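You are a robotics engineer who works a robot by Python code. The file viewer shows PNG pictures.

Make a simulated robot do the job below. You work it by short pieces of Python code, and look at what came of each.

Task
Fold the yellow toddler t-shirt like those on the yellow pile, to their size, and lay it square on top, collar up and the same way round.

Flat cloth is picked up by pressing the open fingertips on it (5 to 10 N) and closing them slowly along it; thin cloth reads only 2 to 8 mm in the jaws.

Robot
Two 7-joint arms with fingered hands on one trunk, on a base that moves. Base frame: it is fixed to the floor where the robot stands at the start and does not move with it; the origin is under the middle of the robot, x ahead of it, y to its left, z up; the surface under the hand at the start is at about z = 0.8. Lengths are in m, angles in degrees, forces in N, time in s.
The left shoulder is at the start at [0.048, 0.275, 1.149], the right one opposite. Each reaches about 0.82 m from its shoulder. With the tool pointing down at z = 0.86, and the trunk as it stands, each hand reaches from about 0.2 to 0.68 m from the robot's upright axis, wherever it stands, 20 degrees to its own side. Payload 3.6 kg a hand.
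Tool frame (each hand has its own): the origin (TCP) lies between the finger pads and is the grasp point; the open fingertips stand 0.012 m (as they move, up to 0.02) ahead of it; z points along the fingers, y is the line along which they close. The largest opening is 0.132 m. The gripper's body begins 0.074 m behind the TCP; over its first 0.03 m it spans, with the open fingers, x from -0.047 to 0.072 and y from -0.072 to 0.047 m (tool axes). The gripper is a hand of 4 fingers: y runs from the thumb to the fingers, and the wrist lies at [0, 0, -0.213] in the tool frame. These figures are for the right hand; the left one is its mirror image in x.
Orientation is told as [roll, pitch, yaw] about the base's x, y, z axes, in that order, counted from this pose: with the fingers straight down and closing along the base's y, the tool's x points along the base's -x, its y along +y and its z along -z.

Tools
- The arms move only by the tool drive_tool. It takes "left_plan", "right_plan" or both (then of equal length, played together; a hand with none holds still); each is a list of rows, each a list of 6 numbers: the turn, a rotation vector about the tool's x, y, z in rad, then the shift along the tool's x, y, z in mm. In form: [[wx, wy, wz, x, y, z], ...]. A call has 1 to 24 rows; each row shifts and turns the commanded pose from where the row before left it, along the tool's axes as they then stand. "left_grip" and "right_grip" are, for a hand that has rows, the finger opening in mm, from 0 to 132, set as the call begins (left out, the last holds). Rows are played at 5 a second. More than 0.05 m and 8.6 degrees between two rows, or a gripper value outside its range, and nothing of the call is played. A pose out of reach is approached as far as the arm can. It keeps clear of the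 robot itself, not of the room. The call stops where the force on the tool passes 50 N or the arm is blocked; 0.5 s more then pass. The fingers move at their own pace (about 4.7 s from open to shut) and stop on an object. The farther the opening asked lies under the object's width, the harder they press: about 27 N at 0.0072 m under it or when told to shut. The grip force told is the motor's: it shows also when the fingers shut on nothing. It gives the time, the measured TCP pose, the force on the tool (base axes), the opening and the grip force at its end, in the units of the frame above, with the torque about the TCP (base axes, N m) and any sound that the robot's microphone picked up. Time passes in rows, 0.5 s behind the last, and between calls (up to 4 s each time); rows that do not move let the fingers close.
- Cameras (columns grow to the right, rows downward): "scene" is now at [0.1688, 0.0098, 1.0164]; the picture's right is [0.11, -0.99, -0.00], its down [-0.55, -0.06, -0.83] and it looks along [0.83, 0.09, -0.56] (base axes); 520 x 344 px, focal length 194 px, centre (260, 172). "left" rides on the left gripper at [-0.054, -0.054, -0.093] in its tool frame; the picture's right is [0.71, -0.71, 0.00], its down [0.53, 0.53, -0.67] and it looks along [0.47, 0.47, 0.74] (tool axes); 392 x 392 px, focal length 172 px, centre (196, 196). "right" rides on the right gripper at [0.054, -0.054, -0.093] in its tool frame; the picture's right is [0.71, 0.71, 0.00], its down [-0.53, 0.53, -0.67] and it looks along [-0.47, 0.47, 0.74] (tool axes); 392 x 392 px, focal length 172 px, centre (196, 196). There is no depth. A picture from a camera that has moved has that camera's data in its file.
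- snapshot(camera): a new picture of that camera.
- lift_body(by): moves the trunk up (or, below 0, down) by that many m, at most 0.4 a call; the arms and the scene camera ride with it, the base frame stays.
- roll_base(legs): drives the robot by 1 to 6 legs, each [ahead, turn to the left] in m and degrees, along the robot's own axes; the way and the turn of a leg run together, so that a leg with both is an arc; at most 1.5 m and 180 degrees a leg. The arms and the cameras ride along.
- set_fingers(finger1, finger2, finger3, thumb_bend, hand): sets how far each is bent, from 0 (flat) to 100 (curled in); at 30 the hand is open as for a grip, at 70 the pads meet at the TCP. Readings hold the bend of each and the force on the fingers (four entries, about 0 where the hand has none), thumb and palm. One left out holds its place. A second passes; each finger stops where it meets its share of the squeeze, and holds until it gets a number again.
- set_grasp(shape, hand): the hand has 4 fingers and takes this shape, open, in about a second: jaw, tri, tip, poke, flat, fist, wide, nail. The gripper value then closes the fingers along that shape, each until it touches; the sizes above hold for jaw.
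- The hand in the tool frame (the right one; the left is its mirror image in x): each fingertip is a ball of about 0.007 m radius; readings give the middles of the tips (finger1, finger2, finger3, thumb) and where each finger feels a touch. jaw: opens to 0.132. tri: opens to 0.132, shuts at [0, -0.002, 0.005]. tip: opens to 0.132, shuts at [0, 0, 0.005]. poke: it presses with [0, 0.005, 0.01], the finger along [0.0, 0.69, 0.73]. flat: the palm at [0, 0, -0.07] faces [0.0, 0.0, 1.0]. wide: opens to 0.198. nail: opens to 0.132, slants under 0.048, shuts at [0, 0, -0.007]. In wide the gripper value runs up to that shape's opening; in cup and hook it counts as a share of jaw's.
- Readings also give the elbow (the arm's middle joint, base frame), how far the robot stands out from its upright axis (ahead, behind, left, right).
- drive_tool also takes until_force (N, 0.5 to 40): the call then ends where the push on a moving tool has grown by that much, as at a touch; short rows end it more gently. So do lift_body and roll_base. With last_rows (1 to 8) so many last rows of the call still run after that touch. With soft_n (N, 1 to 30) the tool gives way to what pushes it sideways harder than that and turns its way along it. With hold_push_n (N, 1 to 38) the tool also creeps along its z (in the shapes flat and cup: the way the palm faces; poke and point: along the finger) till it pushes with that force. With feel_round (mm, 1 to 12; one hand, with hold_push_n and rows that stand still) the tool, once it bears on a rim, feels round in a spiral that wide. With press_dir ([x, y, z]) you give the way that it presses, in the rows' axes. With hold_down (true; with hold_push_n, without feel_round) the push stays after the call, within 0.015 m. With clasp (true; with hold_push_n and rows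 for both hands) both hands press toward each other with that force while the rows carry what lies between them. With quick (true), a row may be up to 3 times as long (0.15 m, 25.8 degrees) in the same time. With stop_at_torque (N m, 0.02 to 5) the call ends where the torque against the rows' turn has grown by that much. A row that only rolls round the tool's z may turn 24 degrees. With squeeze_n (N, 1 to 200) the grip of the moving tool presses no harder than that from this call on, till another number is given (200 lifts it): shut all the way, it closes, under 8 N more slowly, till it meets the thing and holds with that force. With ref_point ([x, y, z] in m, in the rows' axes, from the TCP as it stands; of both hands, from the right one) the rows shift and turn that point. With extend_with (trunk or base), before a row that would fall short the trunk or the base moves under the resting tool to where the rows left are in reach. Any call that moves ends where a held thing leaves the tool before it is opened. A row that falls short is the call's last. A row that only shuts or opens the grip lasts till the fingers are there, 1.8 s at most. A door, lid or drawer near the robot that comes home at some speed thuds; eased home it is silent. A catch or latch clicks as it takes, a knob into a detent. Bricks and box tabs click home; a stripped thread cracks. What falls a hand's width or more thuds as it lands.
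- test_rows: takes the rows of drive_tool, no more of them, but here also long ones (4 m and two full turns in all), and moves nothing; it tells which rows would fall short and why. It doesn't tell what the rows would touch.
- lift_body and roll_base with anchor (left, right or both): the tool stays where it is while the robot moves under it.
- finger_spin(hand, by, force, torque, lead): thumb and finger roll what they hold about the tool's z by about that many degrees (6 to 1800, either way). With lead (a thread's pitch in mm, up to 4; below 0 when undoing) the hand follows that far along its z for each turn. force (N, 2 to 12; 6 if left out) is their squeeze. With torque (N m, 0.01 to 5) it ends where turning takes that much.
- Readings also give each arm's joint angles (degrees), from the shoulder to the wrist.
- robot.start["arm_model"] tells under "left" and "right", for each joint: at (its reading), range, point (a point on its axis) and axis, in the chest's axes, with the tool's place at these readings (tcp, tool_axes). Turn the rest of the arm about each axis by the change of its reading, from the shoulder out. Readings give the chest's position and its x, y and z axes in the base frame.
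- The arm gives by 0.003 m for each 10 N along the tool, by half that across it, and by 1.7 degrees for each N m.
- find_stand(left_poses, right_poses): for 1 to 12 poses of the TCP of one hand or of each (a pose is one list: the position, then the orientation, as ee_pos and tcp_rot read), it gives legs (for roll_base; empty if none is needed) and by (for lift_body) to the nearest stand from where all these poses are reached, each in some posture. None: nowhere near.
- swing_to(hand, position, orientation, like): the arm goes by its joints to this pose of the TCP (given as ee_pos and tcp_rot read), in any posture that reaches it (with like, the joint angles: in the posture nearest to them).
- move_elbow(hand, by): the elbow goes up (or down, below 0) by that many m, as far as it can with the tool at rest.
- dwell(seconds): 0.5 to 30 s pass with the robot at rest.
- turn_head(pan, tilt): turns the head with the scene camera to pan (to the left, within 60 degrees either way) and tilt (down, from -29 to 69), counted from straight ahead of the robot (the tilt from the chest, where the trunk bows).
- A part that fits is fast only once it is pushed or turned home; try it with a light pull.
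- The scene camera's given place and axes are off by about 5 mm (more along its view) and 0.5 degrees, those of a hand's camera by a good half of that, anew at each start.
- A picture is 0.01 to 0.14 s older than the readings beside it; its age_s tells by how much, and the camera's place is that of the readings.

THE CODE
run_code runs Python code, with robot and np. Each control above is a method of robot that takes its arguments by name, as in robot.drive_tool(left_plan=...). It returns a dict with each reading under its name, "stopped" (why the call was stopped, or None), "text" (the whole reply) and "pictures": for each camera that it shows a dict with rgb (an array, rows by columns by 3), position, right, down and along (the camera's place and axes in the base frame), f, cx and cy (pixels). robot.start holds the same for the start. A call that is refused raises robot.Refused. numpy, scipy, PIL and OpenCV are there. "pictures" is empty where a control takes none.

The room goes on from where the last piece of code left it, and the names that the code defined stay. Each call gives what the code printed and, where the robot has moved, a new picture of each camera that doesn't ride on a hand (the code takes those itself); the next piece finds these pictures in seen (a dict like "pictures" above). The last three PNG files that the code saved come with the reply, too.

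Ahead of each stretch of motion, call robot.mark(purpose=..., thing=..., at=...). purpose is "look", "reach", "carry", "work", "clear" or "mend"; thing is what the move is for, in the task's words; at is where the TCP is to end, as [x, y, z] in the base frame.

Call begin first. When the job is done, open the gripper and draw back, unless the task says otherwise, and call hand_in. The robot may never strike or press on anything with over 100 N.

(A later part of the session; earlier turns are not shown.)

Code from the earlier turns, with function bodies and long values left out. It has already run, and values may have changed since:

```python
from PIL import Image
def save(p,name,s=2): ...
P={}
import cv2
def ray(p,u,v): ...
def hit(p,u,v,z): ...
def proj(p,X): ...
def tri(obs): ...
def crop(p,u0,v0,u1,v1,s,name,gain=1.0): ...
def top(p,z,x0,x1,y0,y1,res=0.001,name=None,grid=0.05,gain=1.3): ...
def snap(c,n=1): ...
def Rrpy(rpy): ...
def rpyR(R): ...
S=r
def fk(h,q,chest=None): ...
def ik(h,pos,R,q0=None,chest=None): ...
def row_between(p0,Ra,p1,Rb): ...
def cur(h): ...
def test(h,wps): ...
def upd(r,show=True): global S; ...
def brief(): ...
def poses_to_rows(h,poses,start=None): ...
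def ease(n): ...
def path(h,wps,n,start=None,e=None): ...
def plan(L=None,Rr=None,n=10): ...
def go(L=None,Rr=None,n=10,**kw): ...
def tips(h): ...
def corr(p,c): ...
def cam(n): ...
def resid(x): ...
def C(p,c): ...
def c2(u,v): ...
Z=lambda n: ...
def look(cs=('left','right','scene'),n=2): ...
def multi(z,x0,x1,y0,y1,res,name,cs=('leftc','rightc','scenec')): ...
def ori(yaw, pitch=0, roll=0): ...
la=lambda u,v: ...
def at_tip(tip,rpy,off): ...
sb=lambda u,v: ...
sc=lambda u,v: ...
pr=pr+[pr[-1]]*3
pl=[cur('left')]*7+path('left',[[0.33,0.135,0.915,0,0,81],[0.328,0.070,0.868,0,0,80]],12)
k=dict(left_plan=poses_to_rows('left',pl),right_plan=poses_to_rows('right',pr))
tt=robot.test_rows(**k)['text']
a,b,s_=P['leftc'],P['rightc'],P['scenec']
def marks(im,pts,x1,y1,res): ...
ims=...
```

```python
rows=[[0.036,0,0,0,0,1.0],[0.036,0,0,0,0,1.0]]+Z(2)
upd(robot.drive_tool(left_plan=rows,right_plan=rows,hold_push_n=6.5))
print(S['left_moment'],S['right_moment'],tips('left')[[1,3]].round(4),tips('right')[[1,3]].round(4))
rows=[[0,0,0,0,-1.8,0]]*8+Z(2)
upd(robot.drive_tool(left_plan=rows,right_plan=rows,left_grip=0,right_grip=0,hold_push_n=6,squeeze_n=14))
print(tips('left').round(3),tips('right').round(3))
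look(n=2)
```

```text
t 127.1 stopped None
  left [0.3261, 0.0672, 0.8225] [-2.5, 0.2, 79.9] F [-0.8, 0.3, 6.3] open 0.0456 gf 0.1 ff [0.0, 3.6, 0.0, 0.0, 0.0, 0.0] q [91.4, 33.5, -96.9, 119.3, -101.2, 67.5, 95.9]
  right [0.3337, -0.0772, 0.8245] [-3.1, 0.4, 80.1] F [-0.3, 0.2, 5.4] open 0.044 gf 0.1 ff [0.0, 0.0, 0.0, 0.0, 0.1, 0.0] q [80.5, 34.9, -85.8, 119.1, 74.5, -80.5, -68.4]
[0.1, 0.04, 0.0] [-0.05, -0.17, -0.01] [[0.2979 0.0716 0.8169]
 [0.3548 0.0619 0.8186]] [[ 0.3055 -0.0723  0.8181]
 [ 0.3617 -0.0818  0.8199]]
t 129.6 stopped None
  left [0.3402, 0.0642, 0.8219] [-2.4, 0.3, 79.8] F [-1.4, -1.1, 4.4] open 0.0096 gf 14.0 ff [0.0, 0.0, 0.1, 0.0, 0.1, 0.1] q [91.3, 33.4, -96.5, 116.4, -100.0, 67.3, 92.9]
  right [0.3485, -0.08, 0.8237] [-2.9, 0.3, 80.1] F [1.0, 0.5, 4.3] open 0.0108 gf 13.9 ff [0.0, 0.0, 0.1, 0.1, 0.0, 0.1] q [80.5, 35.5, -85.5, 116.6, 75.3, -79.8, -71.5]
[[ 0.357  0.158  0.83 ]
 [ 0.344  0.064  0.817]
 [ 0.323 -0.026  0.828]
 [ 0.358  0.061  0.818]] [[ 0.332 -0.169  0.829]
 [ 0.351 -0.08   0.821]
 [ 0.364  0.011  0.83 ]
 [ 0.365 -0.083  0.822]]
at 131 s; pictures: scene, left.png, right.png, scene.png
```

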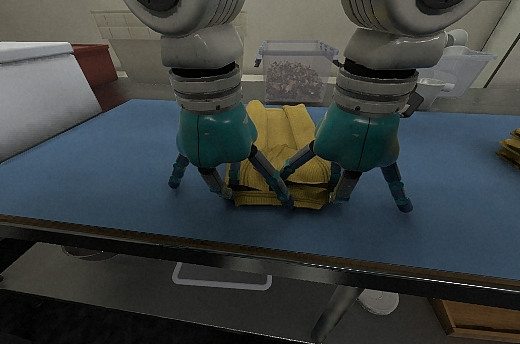

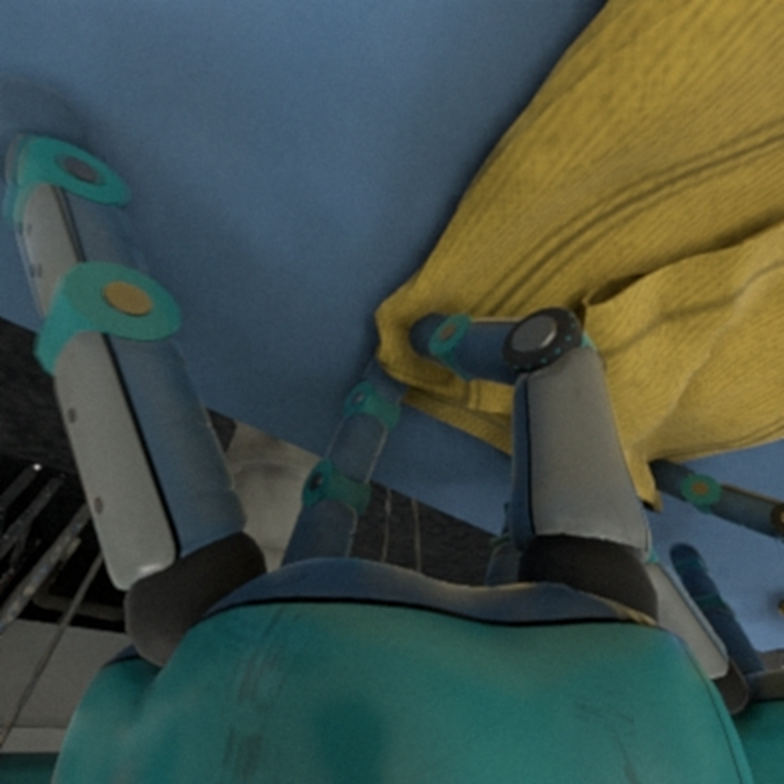

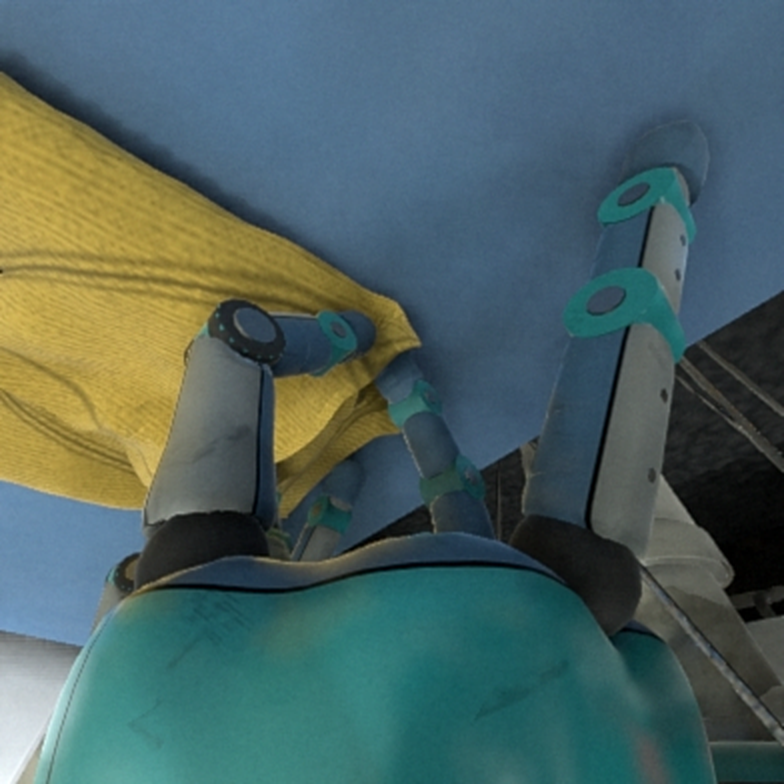

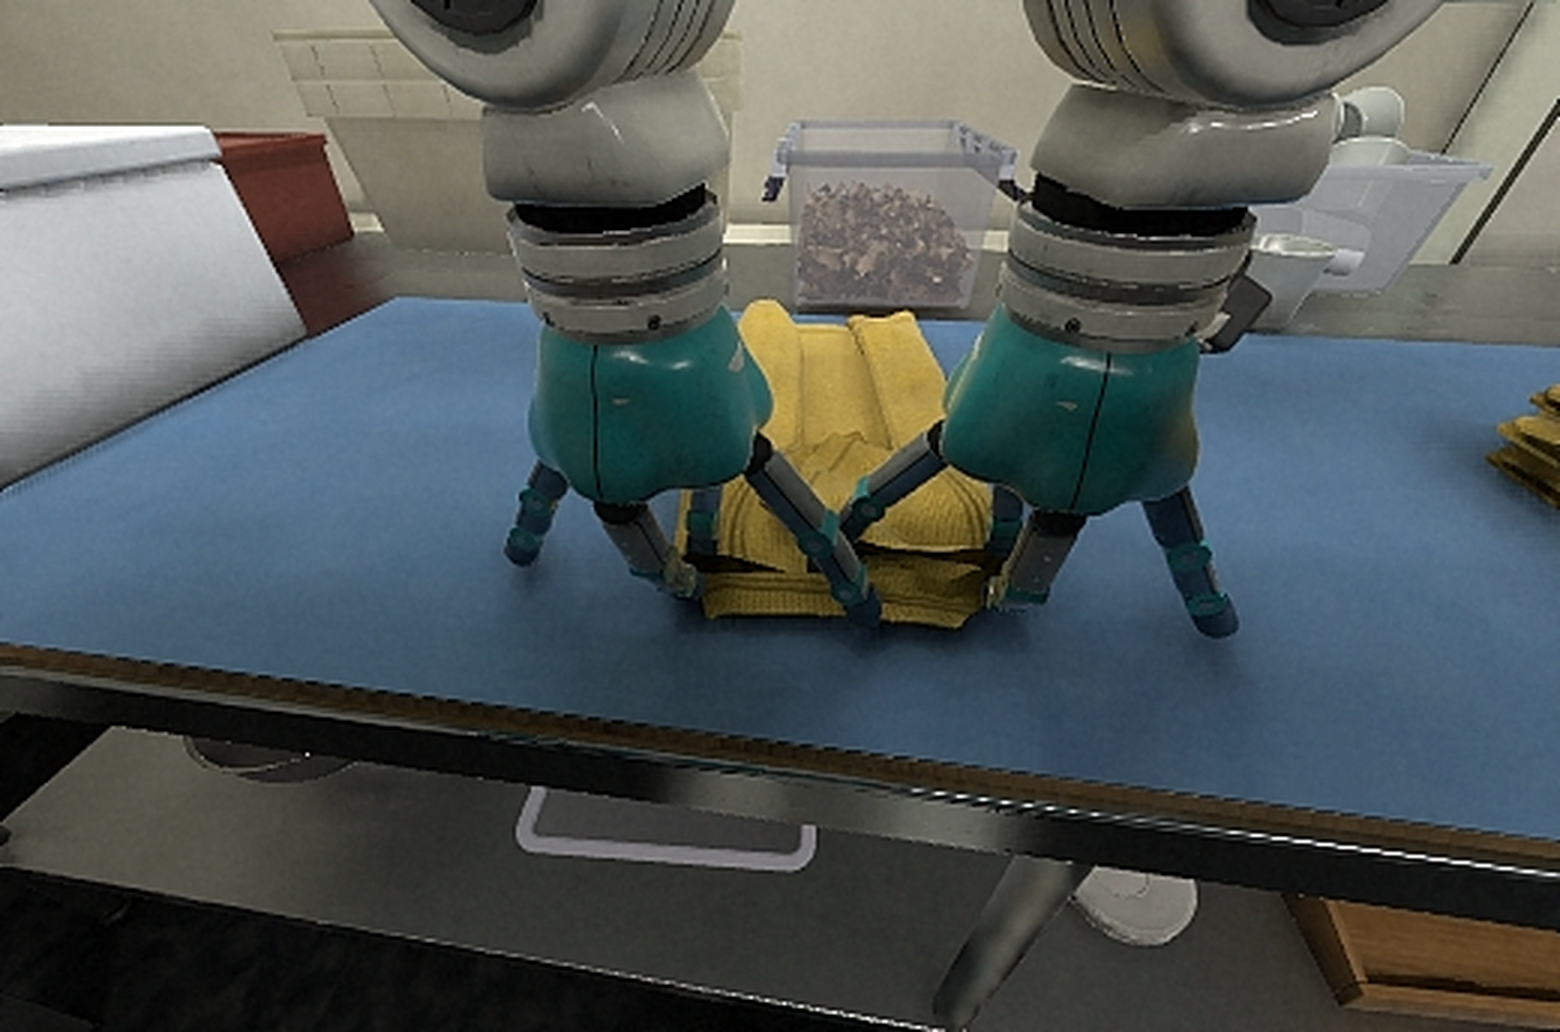

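```python
robot.mark(purpose="work",thing="yellow t-shirt (fold in half)",at=[0.47,0.065,0.955])
W=[(0.346,0.86,-2),(0.385,0.92,0),(0.47,0.955,3)]
go([[x,0.066,z,*ori(80,p)] for x,z,p in W],[[x+0.008,-0.08,z+0.001,*ori(80,p)] for x,z,p in W],12)
look(n=2)
```

```text
t 133.4 stopped None
  left [0.4706, 0.0667, 0.9539] [2.9, 0.8, 79.9] F [-0.3, -0.7, -0.2] open 0.0072 gf 13.9 ff [0.0, 0.1, 0.0, 0.1, 0.1, 0.0] q [99.2, 34.9, -85.2, 85.7, -74.7, 82.2, 58.7]
  right [0.4772, -0.081, 0.9533] [3.1, 0.5, 80.1] F [-0.3, 0.5, -0.1] open 0.01 gf 13.9 ff [0.0, 0.1, 0.0, 0.0, 0.0, 0.0] q [90.9, 35.0, -73.7, 85.2, 96.9, -91.0, -101.6]
at 133 s; pictures: scene, left.png, right.png, scene.png
```

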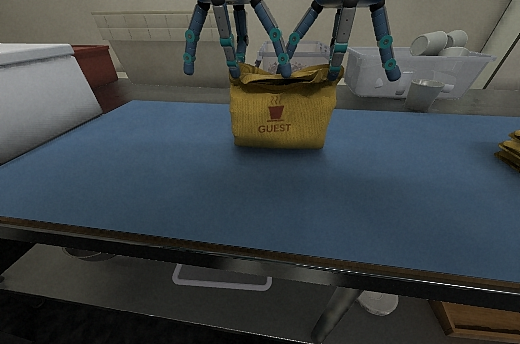

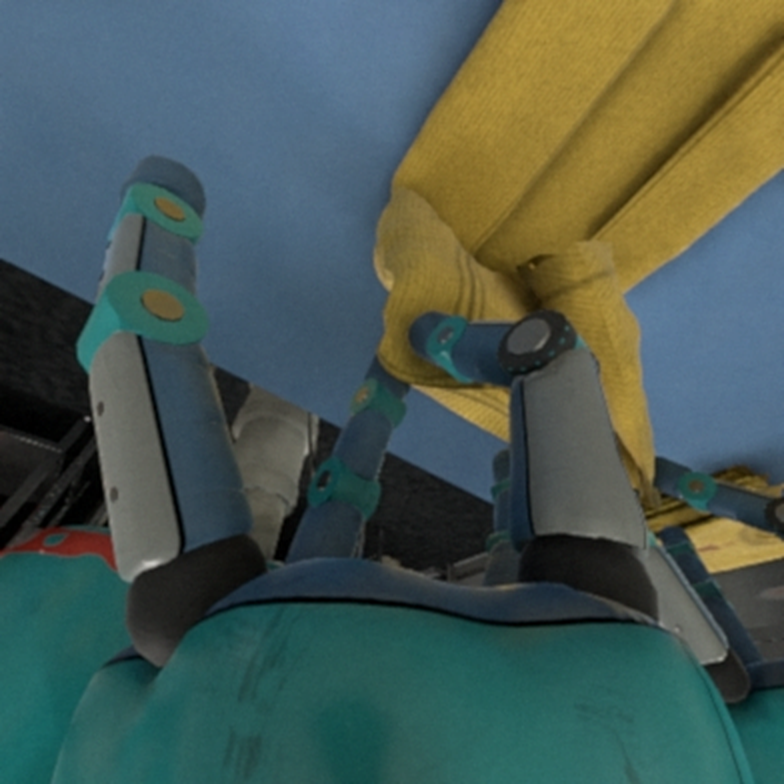

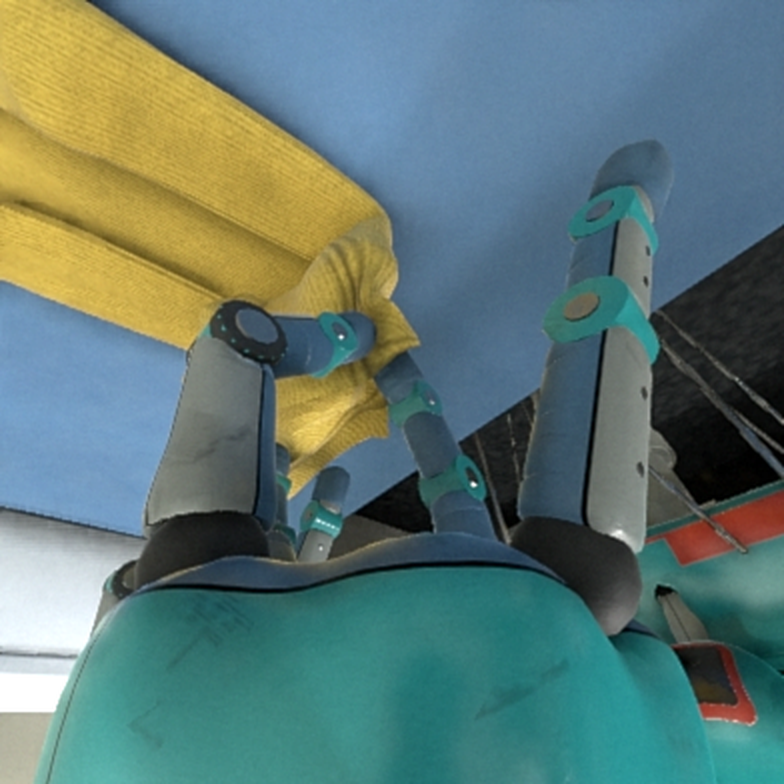

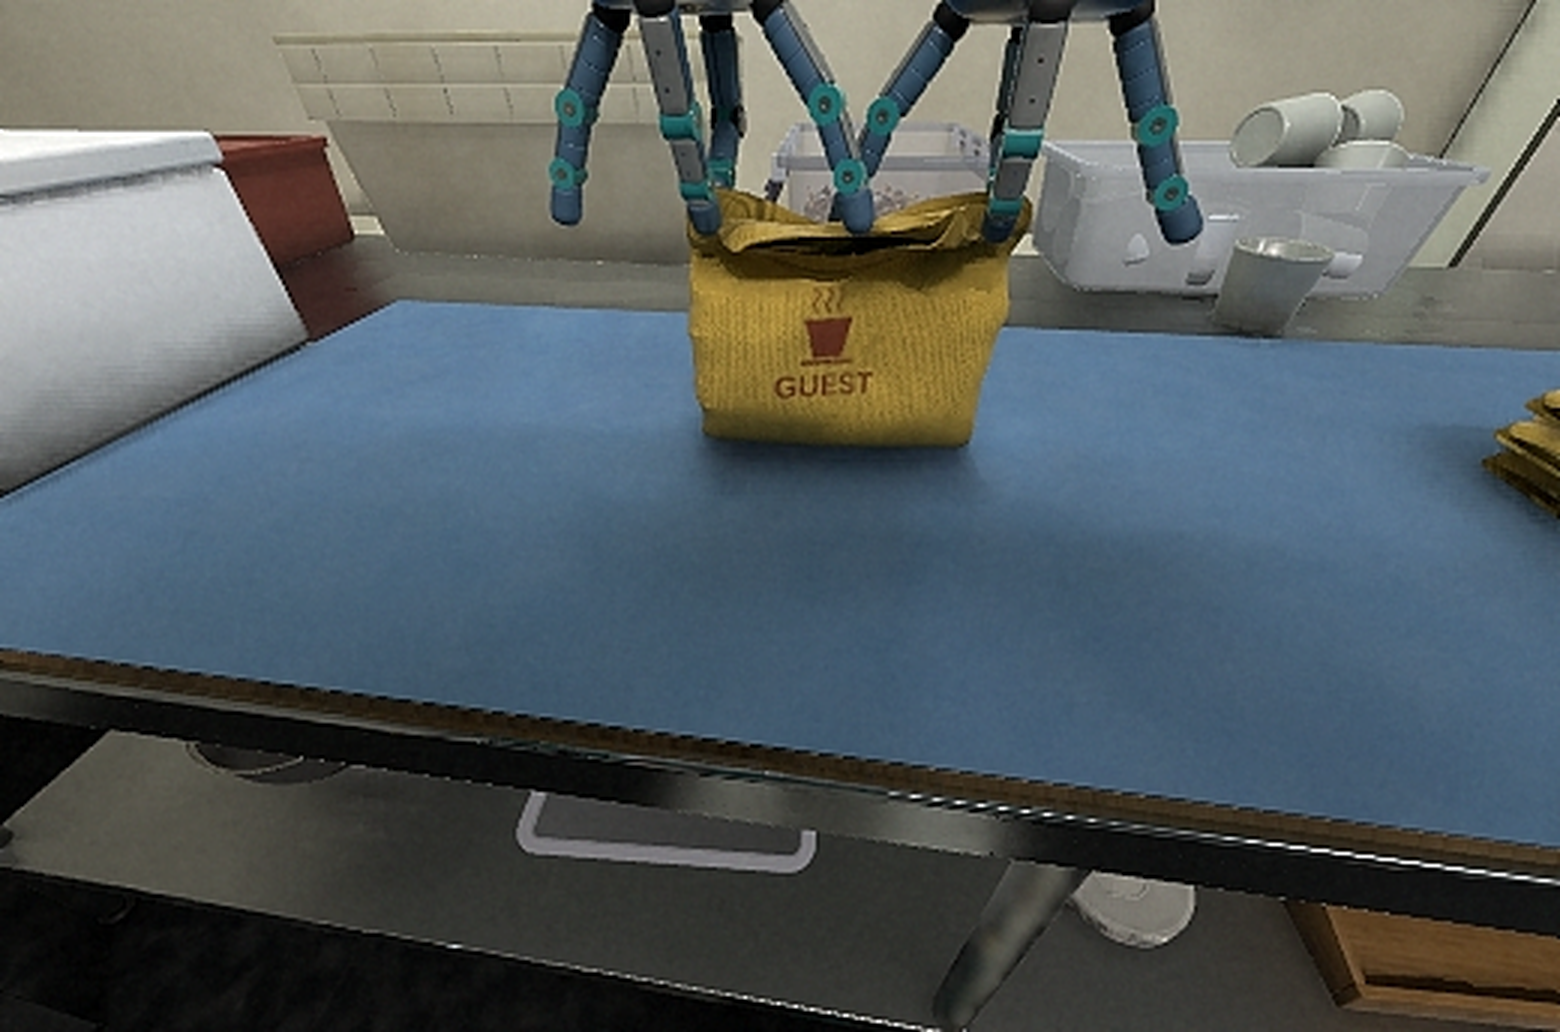

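```python
robot.mark(purpose="work",thing="yellow t-shirt (fold in half)",at=[0.595,0.065,0.895])
WL=[[0.54,0.066,0.937,*ori(78,3)],[0.595,0.066,0.897,*ori(76,-1)]]
WR=[[0.54,-0.08,0.937,*ori(78,3)],[0.589,-0.08,0.897,*ori(76,-1)]]
k=plan(WL,WR,8)
tt=robot.test_rows(**k)['text'];print(tt[:300])
if 'short' not in tt:
    upd(robot.drive_tool(**k))
    look(n=2)
```

```text
every row is in reach
left fingertips at the last pose, as now bent (base frame): [[0.613, 0.139, 0.894], [0.599, 0.065, 0.891], [0.577, -0.007, 0.892], [0.612, 0.062, 0.893]]
right fingertips at the last pose, as now bent (base frame): [[0.57, -0.158, 0.895], [0.591, -0.081, 0.894], [0.608, -0.006,
t 135.6 stopped None
  left [0.5952, 0.0664, 0.897] [-1.2, -0.7, 76.4] F [-0.1, -0.8, 0.1] open 0.0072 gf 14.3 ff [0.0, 0.0, 0.0, 0.1, 0.1, 0.0] q [94.2, 16.4, -87.4, 41.7, -79.1, 80.8, 29.2]
  right [0.5892, -0.0809, 0.897] [-1.0, -0.2, 75.9] F [-0.2, 0.3, 0.1] open 0.01 gf 14.1 ff [0.1, 0.1, 0.1, 0.1, 0.0, 0.0] q [89.5, 20.2, -77.1, 48.3, 90.9, -84.9, -120.6]
at 136 s; pictures: scene, left.png, right.png, scene.png
```

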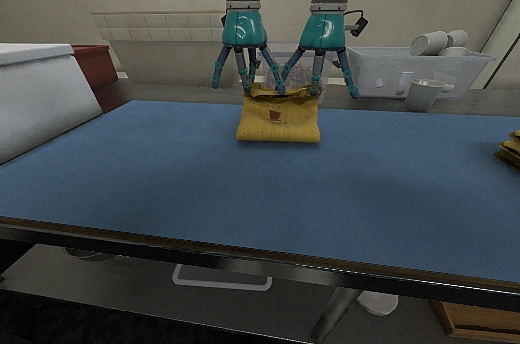

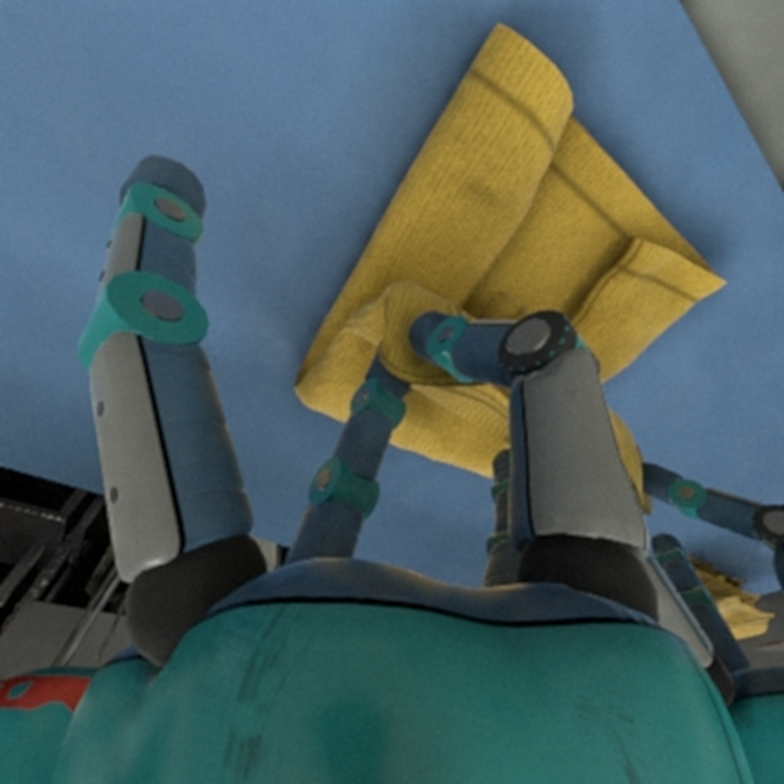

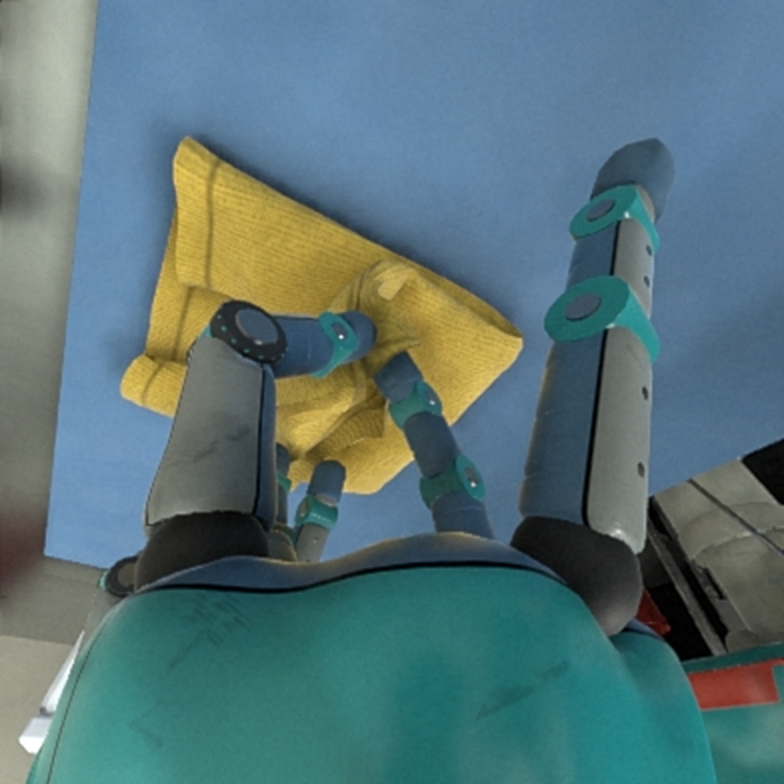

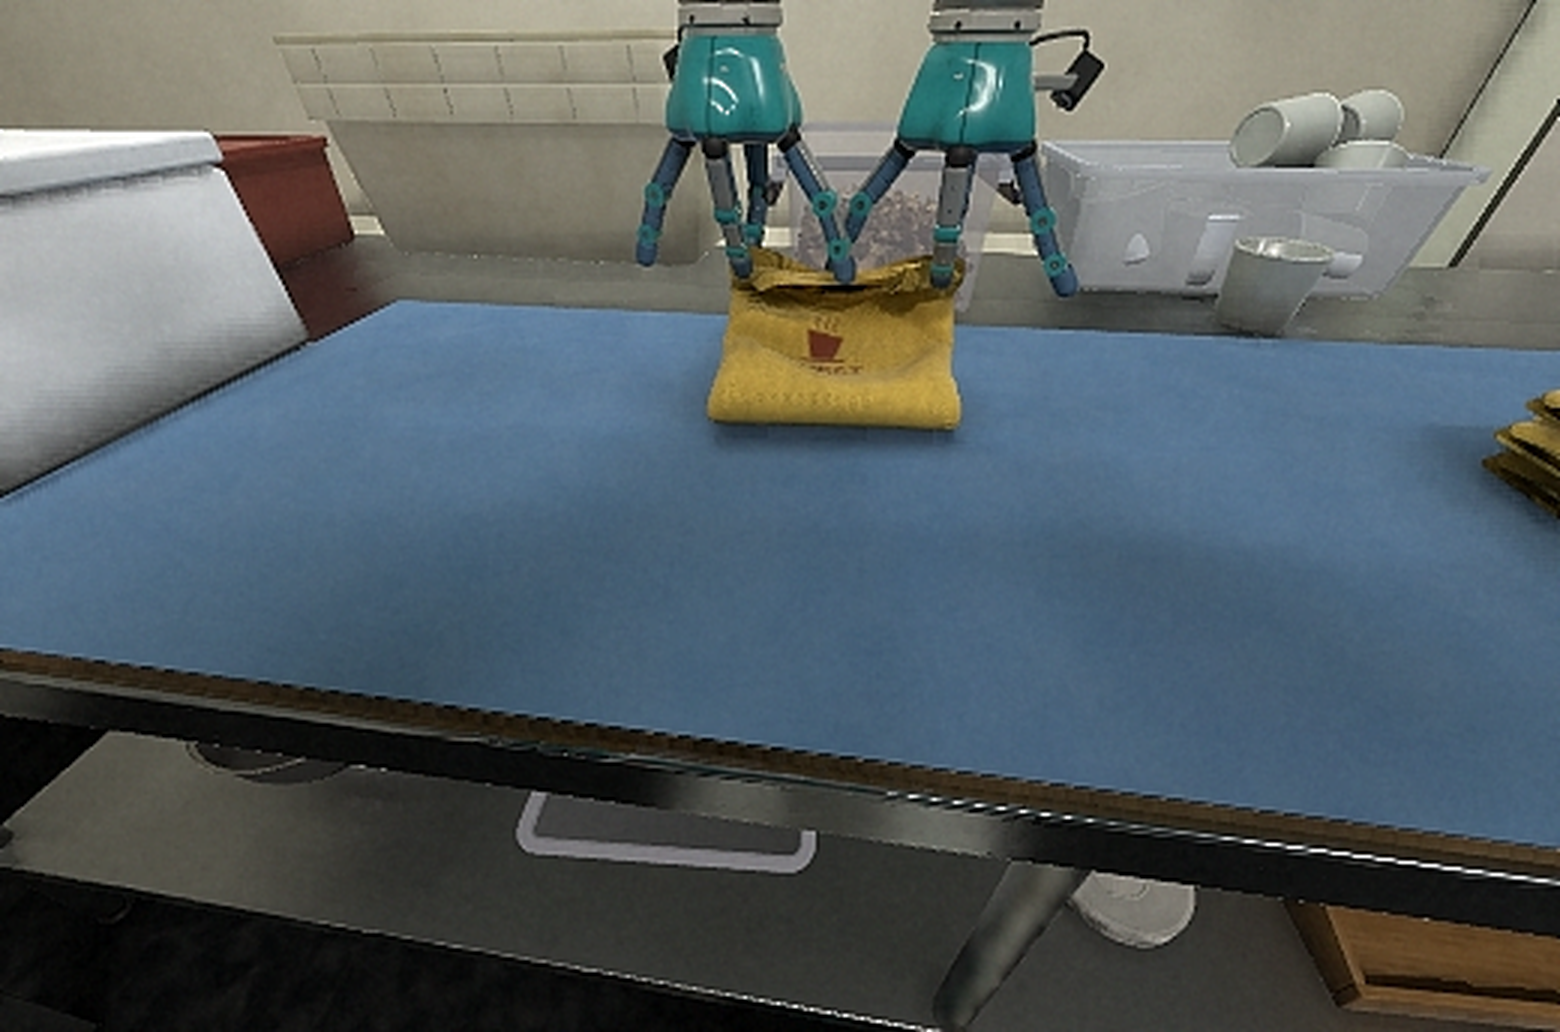

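```python
a,b,s_=P['leftc'],P['rightc'],P['scenec']
print('fold L',tri([(a,295/2,388/2),(s_,708/3,412/3)]),'fold R',tri([(b,522/2,343/2),(s_,961/3,417/3)]))
print('hem L',tri([(a,501/2,23/2),(b,122/2,392/2)]),'hem R',tri([(a,725/2,283/2),(b,188/2,137/2)]))
print('hem mid',hit(a,620/2,170/2,0.816).round(3),hit(b,152/2,300/2,0.816).round(3))
print('fold bottom',hit(s_,835/3,426/3,0.815).round(3))
ims=[top(c,0.825,0.45,0.74,-0.14,0.13,res=0.0004,grid=0.025) for c in (a,b)]
Image.fromarray(np.hstack(ims)).save('a.png')
```

```text
fold L (array([0.50854987, 0.08199589, 0.82559169]), [array([0.2, 0. ]), array([-0.1,  0. ])]) fold R (array([ 0.50839209, -0.09071822,  0.82730236]), [array([-1.4,  1. ]), array([0.9, 0.2])])
hem L (array([0.69660959, 0.08033352, 0.82107731]), [array([ 6. , -7.9]), array([4.2, 1.2])]) hem R (array([ 0.68837056, -0.08762627,  0.8157538 ]), [array([ 4.4, -1.9]), array([4.6, 3.1])])
hem mid [0.687 0.007 0.816] [0.695 0.001 0.816]
fold bottom [ 0.514 -0.006  0.815]
at 136 s; pictures: a.png
```

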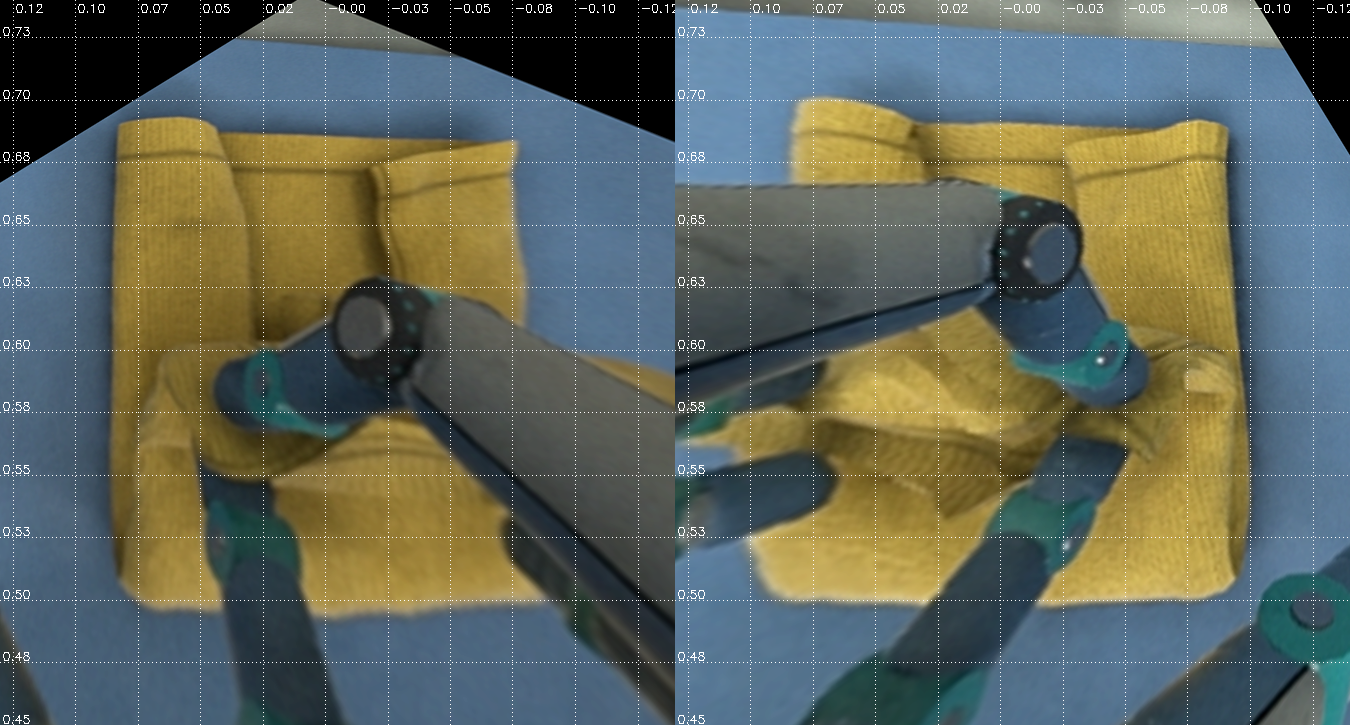

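```python
robot.mark(purpose="work",thing="yellow t-shirt (fold in half)",at=[0.612,0.067,0.862])
go([[0.612,0.068,0.862,*ori(76,-5)]],[[0.607,-0.079,0.862,*ori(76,-5)]],5)
robot.mark(purpose="clear",thing="yellow t-shirt",at=[0.612,0.068,0.87])
pl=path('left',[[0.612,0.069,0.872,*ori(76,-9)]],8);pr=path('right',[[0.607,-0.08,0.872,*ori(76,-9)]],8)
upd(robot.drive_tool(left_plan=poses_to_rows('left',pl),right_plan=poses_to_rows('right',pr),left_grip=56,right_grip=56))
print(tips('left').round(3),tips('right').round(3))
look(n=2)
crop(P['scenec'],205,60,365,160,9,'scene.png',1.5)
```

```text
t 137.6 stopped None
  left [0.612, 0.0677, 0.8618] [-5.0, -0.8, 76.0] F [-0.3, -0.7, -0.2] open 0.0072 gf 14.0 ff [0.0, 0.0, 0.0, 0.0, 0.0, 0.0] q [91.1, 14.4, -88.7, 38.4, -81.8, 74.6, 27.2]
  right [0.6076, -0.0782, 0.8619] [-4.5, -1.3, 76.1] F [-0.2, 0.3, 0.5] open 0.01 gf 14.0 ff [0.0, 0.0, 0.0, 0.1, 0.0, 0.0] q [86.9, 17.0, -78.1, 43.3, 87.1, -79.0, -122.7]
t 139.7 stopped None
  left [0.6118, 0.069, 0.8722] [-8.5, -2.5, 75.9] F [0.2, -0.5, -0.2] open 0.0552 gf 0.1 ff [0.0, 0.0, 0.0, 0.0, 0.1, 0.1] q [92.6, 18.6, -90.1, 48.0, -84.6, 71.9, 33.5]
  right [0.607, -0.0799, 0.8725] [-8.9, -2.3, 76.2] F [-0.1, 0.1, 0.3] open 0.0568 gf 0.1 ff [0.0, 0.1, 0.0, 0.1, 0.0, 0.2] q [88.3, 21.8, -81.2, 53.7, 86.1, -75.5, -116.0]
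[[ 0.634  0.162  0.886]
 [ 0.578  0.078  0.862]
 [ 0.587 -0.024  0.878]
 [ 0.647  0.061  0.872]] [[ 0.585 -0.167  0.873]
 [ 0.575 -0.071  0.863]
 [ 0.629  0.013  0.886]
 [ 0.641 -0.088  0.873]]
at 141 s; pictures: scene, left.png, right.png, scene.png
```

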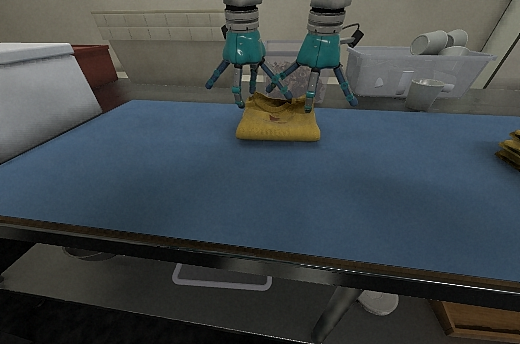

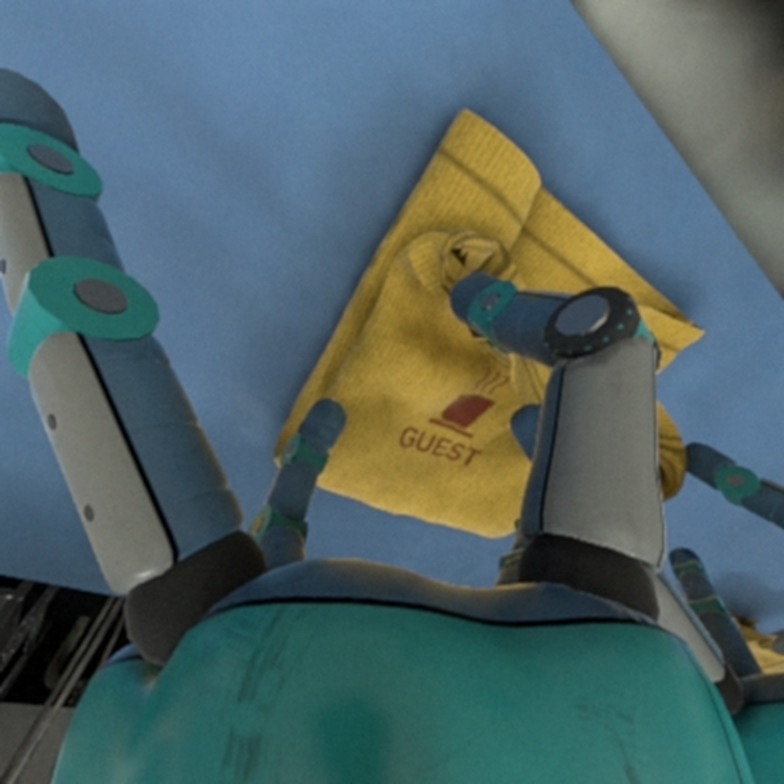

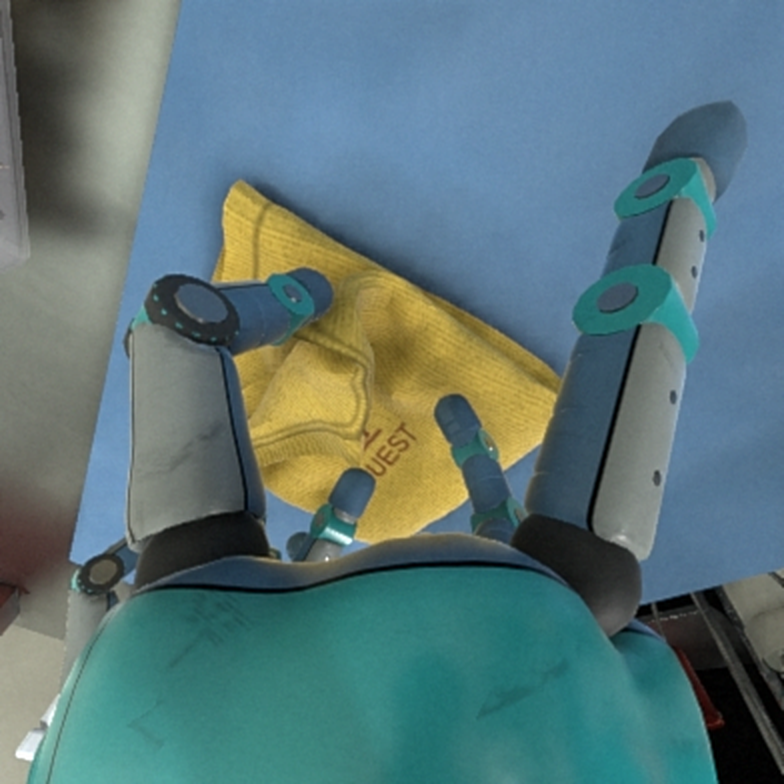

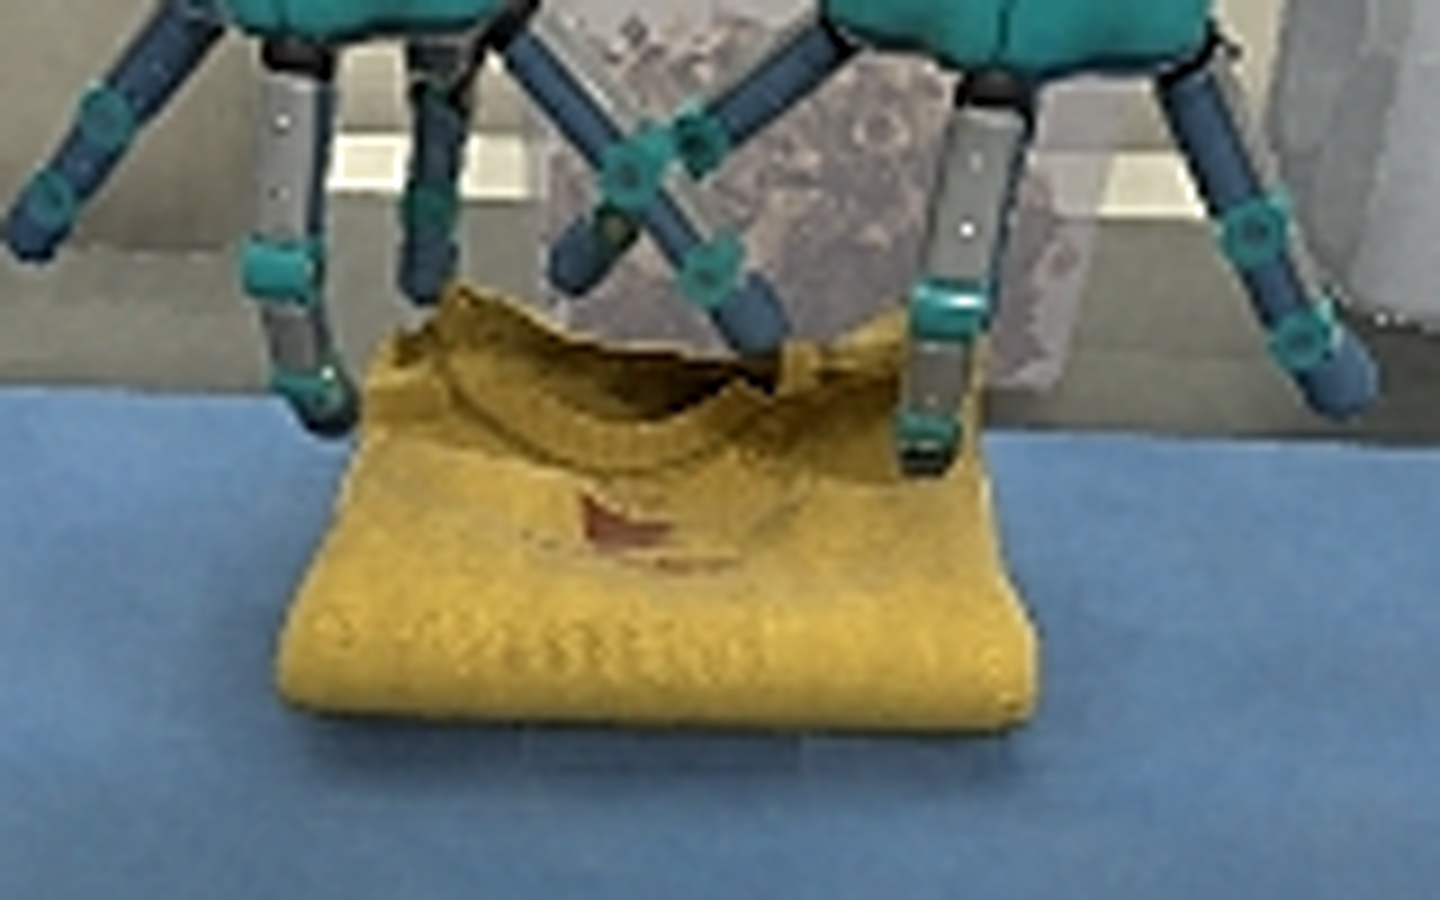

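```python
offN=[0,0.035,0.005]
WS=[(0.595,0.846,-20),(0.622,0.848,-26),(0.648,0.846,-31),(0.668,0.838,-34)]
WL=[at_tip([x+0.004,0.064,z],ori(76,p),offN) for x,z,p in WS]
WR=[at_tip([x,-0.068,z],ori(76,p),offN) for x,z,p in WS]
robot.mark(purpose="work",thing="yellow t-shirt's collar (smooth flat)",at=WR[-1][:3])
k=plan(WL,WR,13)
tt=robot.test_rows(**k)['text'];print(tt)
if 'short' not in tt:
    upd(robot.drive_tool(**k))
    look(n=2)
    crop(P['scenec'],205,60,365,160,9,'scene.png',1.5)
```

```text
every row is in reach
left fingertips at the last pose, as now bent (base frame): [[0.71, 0.149, 0.882], [0.672, 0.064, 0.838], [0.672, -0.038, 0.857], [0.728, 0.047, 0.875]]
right fingertips at the last pose, as now bent (base frame): [[0.672, -0.164, 0.852], [0.668, -0.068, 0.838], [0.706, 0.017, 0.882], [0.724, -0.085, 0.876]]
t 144.0 stopped None
  left [0.697, 0.056, 0.8609] [-32.9, -7.6, 78.4] F [0.4, -0.3, -0.6] open 0.0556 gf 0.0 ff [0.0, 0.0, 0.0, 0.0, 0.0, 0.0] q [90.9, 12.9, -96.7, 41.0, -102.8, 50.8, 44.0]
  right [0.693, -0.0764, 0.8604] [-33.4, -7.7, 78.2] F [-0.4, 0.3, 1.0] open 0.0568 gf 0.1 ff [0.0, 0.0, 0.1, 0.0, 0.1, 0.0] q [86.2, 18.3, -86.2, 48.9, 64.7, -55.3, -106.3]
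at 144 s; pictures: scene, left.png, right.png, scene.png
```

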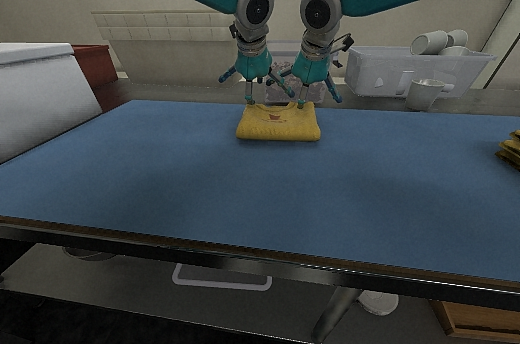

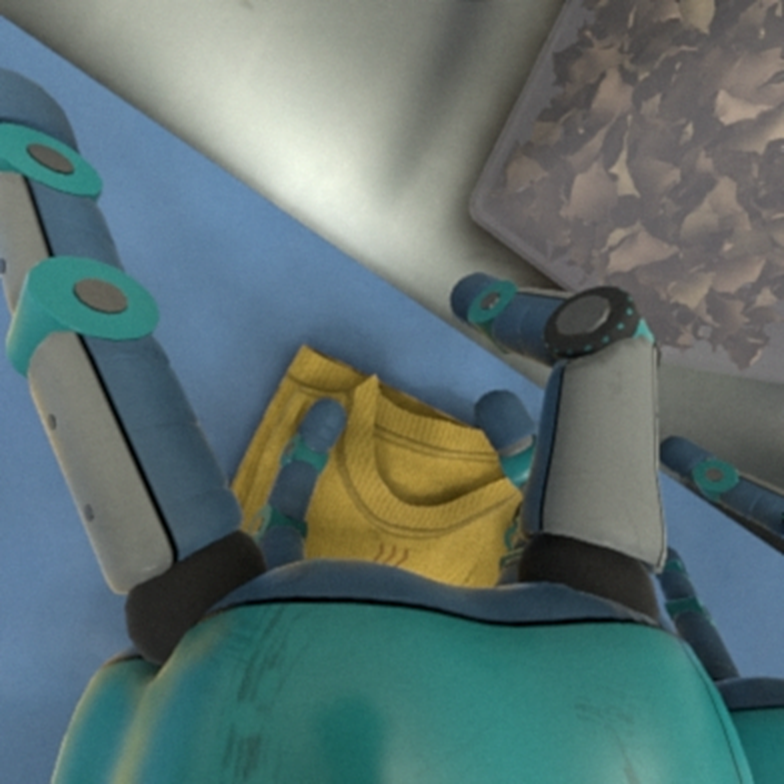

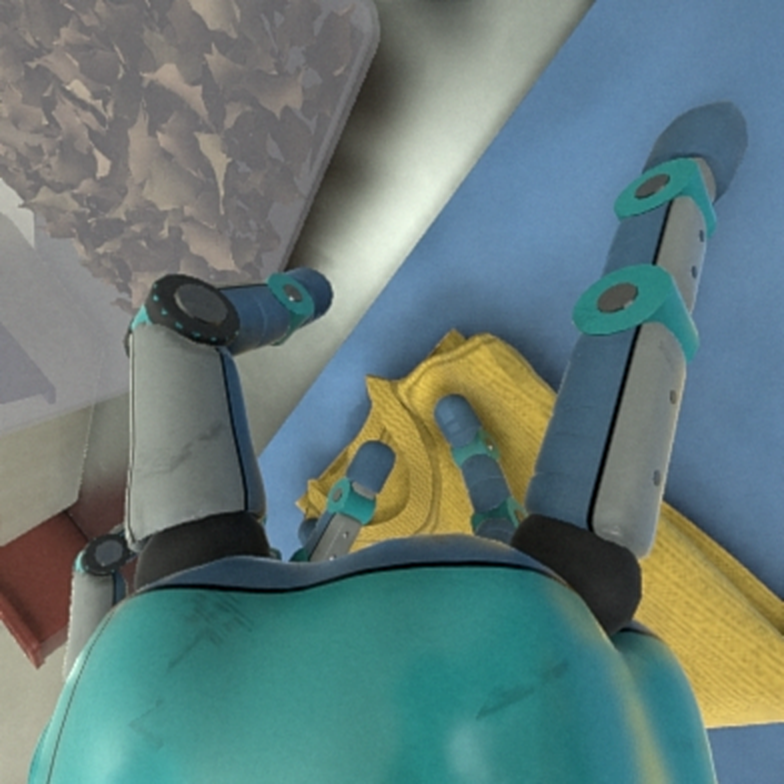

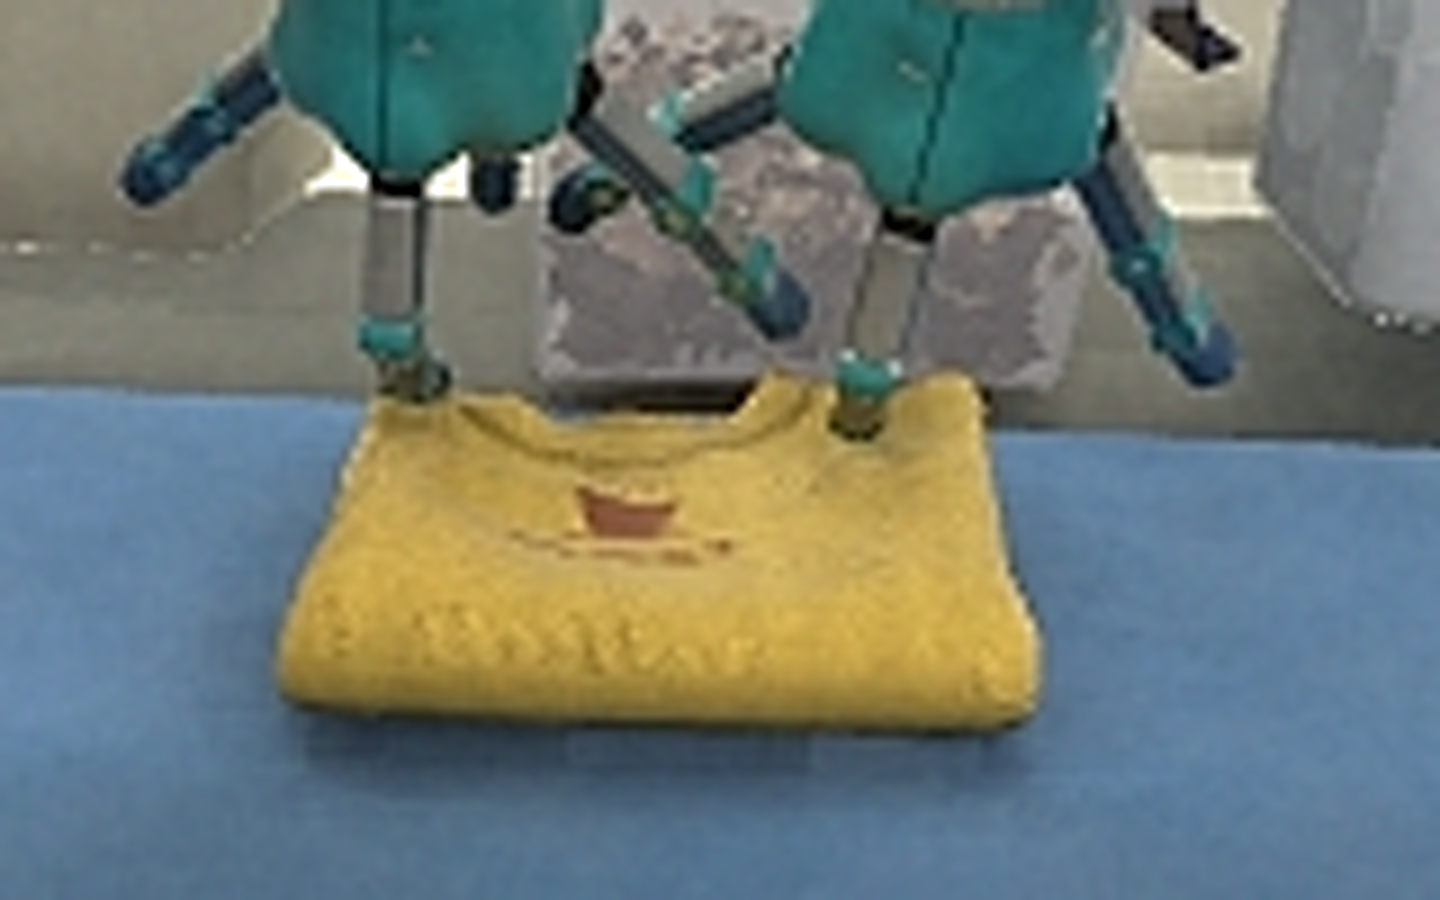

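```python
robot.mark(purpose="reach",thing="folded yellow t-shirt",at=[0.52,-0.005,0.885])
pl=path('left',[[0.685,0.075,0.90,*ori(76,-32)],[0.62,0.17,0.95,*ori(78,-20)],[0.45,0.26,0.99,*ori(80,0)]],18)
pr=path('right',[[0.685,-0.09,0.90,*ori(76,-32)],[0.60,-0.085,0.925,*ori(82,-18)],[0.535,-0.025,0.915,*ori(88,-8)],[0.52,-0.005,0.885,*ori(90,-7)]],18)
k=dict(left_plan=poses_to_rows('left',pl),right_plan=poses_to_rows('right',pr))
tt=robot.test_rows(**k)['text'];print(tt[:200])
print([round(float(np.linalg.norm(a_[0]-b_[0])),3) for a_,b_ in zip(pl,pr)])
if 'short' not in tt:
    upd(robot.drive_tool(**k,right_grip=54))
    look(n=3)
```

```text
every row is in reach
left fingertips at the last pose, as now bent (base frame): [[0.466, 0.354, 0.998], [0.415, 0.266, 0.983], [0.433, 0.165, 0.998], [0.484, 0.254, 0.983]]
right fingertips at the l
[0.14, 0.151, 0.163, 0.177, 0.193, 0.212, 0.232, 0.25, 0.264, 0.274, 0.277, 0.277, 0.275, 0.275, 0.278, 0.283, 0.289, 0.294]
t 148.1 stopped None
  left [0.4497, 0.2597, 0.989] [-0.3, 0.3, 80.0] F [0.1, 0.2, -0.2] open 0.0556 gf 0.1 ff [0.0, 0.0, 0.1, 0.1, 0.0, 0.0] q [101.1, 69.1, -91.0, 107.2, -73.2, 79.5, 45.7]
  right [0.5203, -0.0055, 0.8852] [-7.0, 0.1, 90.1] F [-0.2, 0.0, 0.3] open 0.0536 gf 0.2 ff [0.0, 0.0, 0.1, 0.1, 0.0, 0.0] q [91.5, 20.0, -82.0, 71.0, 86.5, -78.9, -110.5]
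at 148 s; pictures: scene, left.png, right.png, scene.png
```

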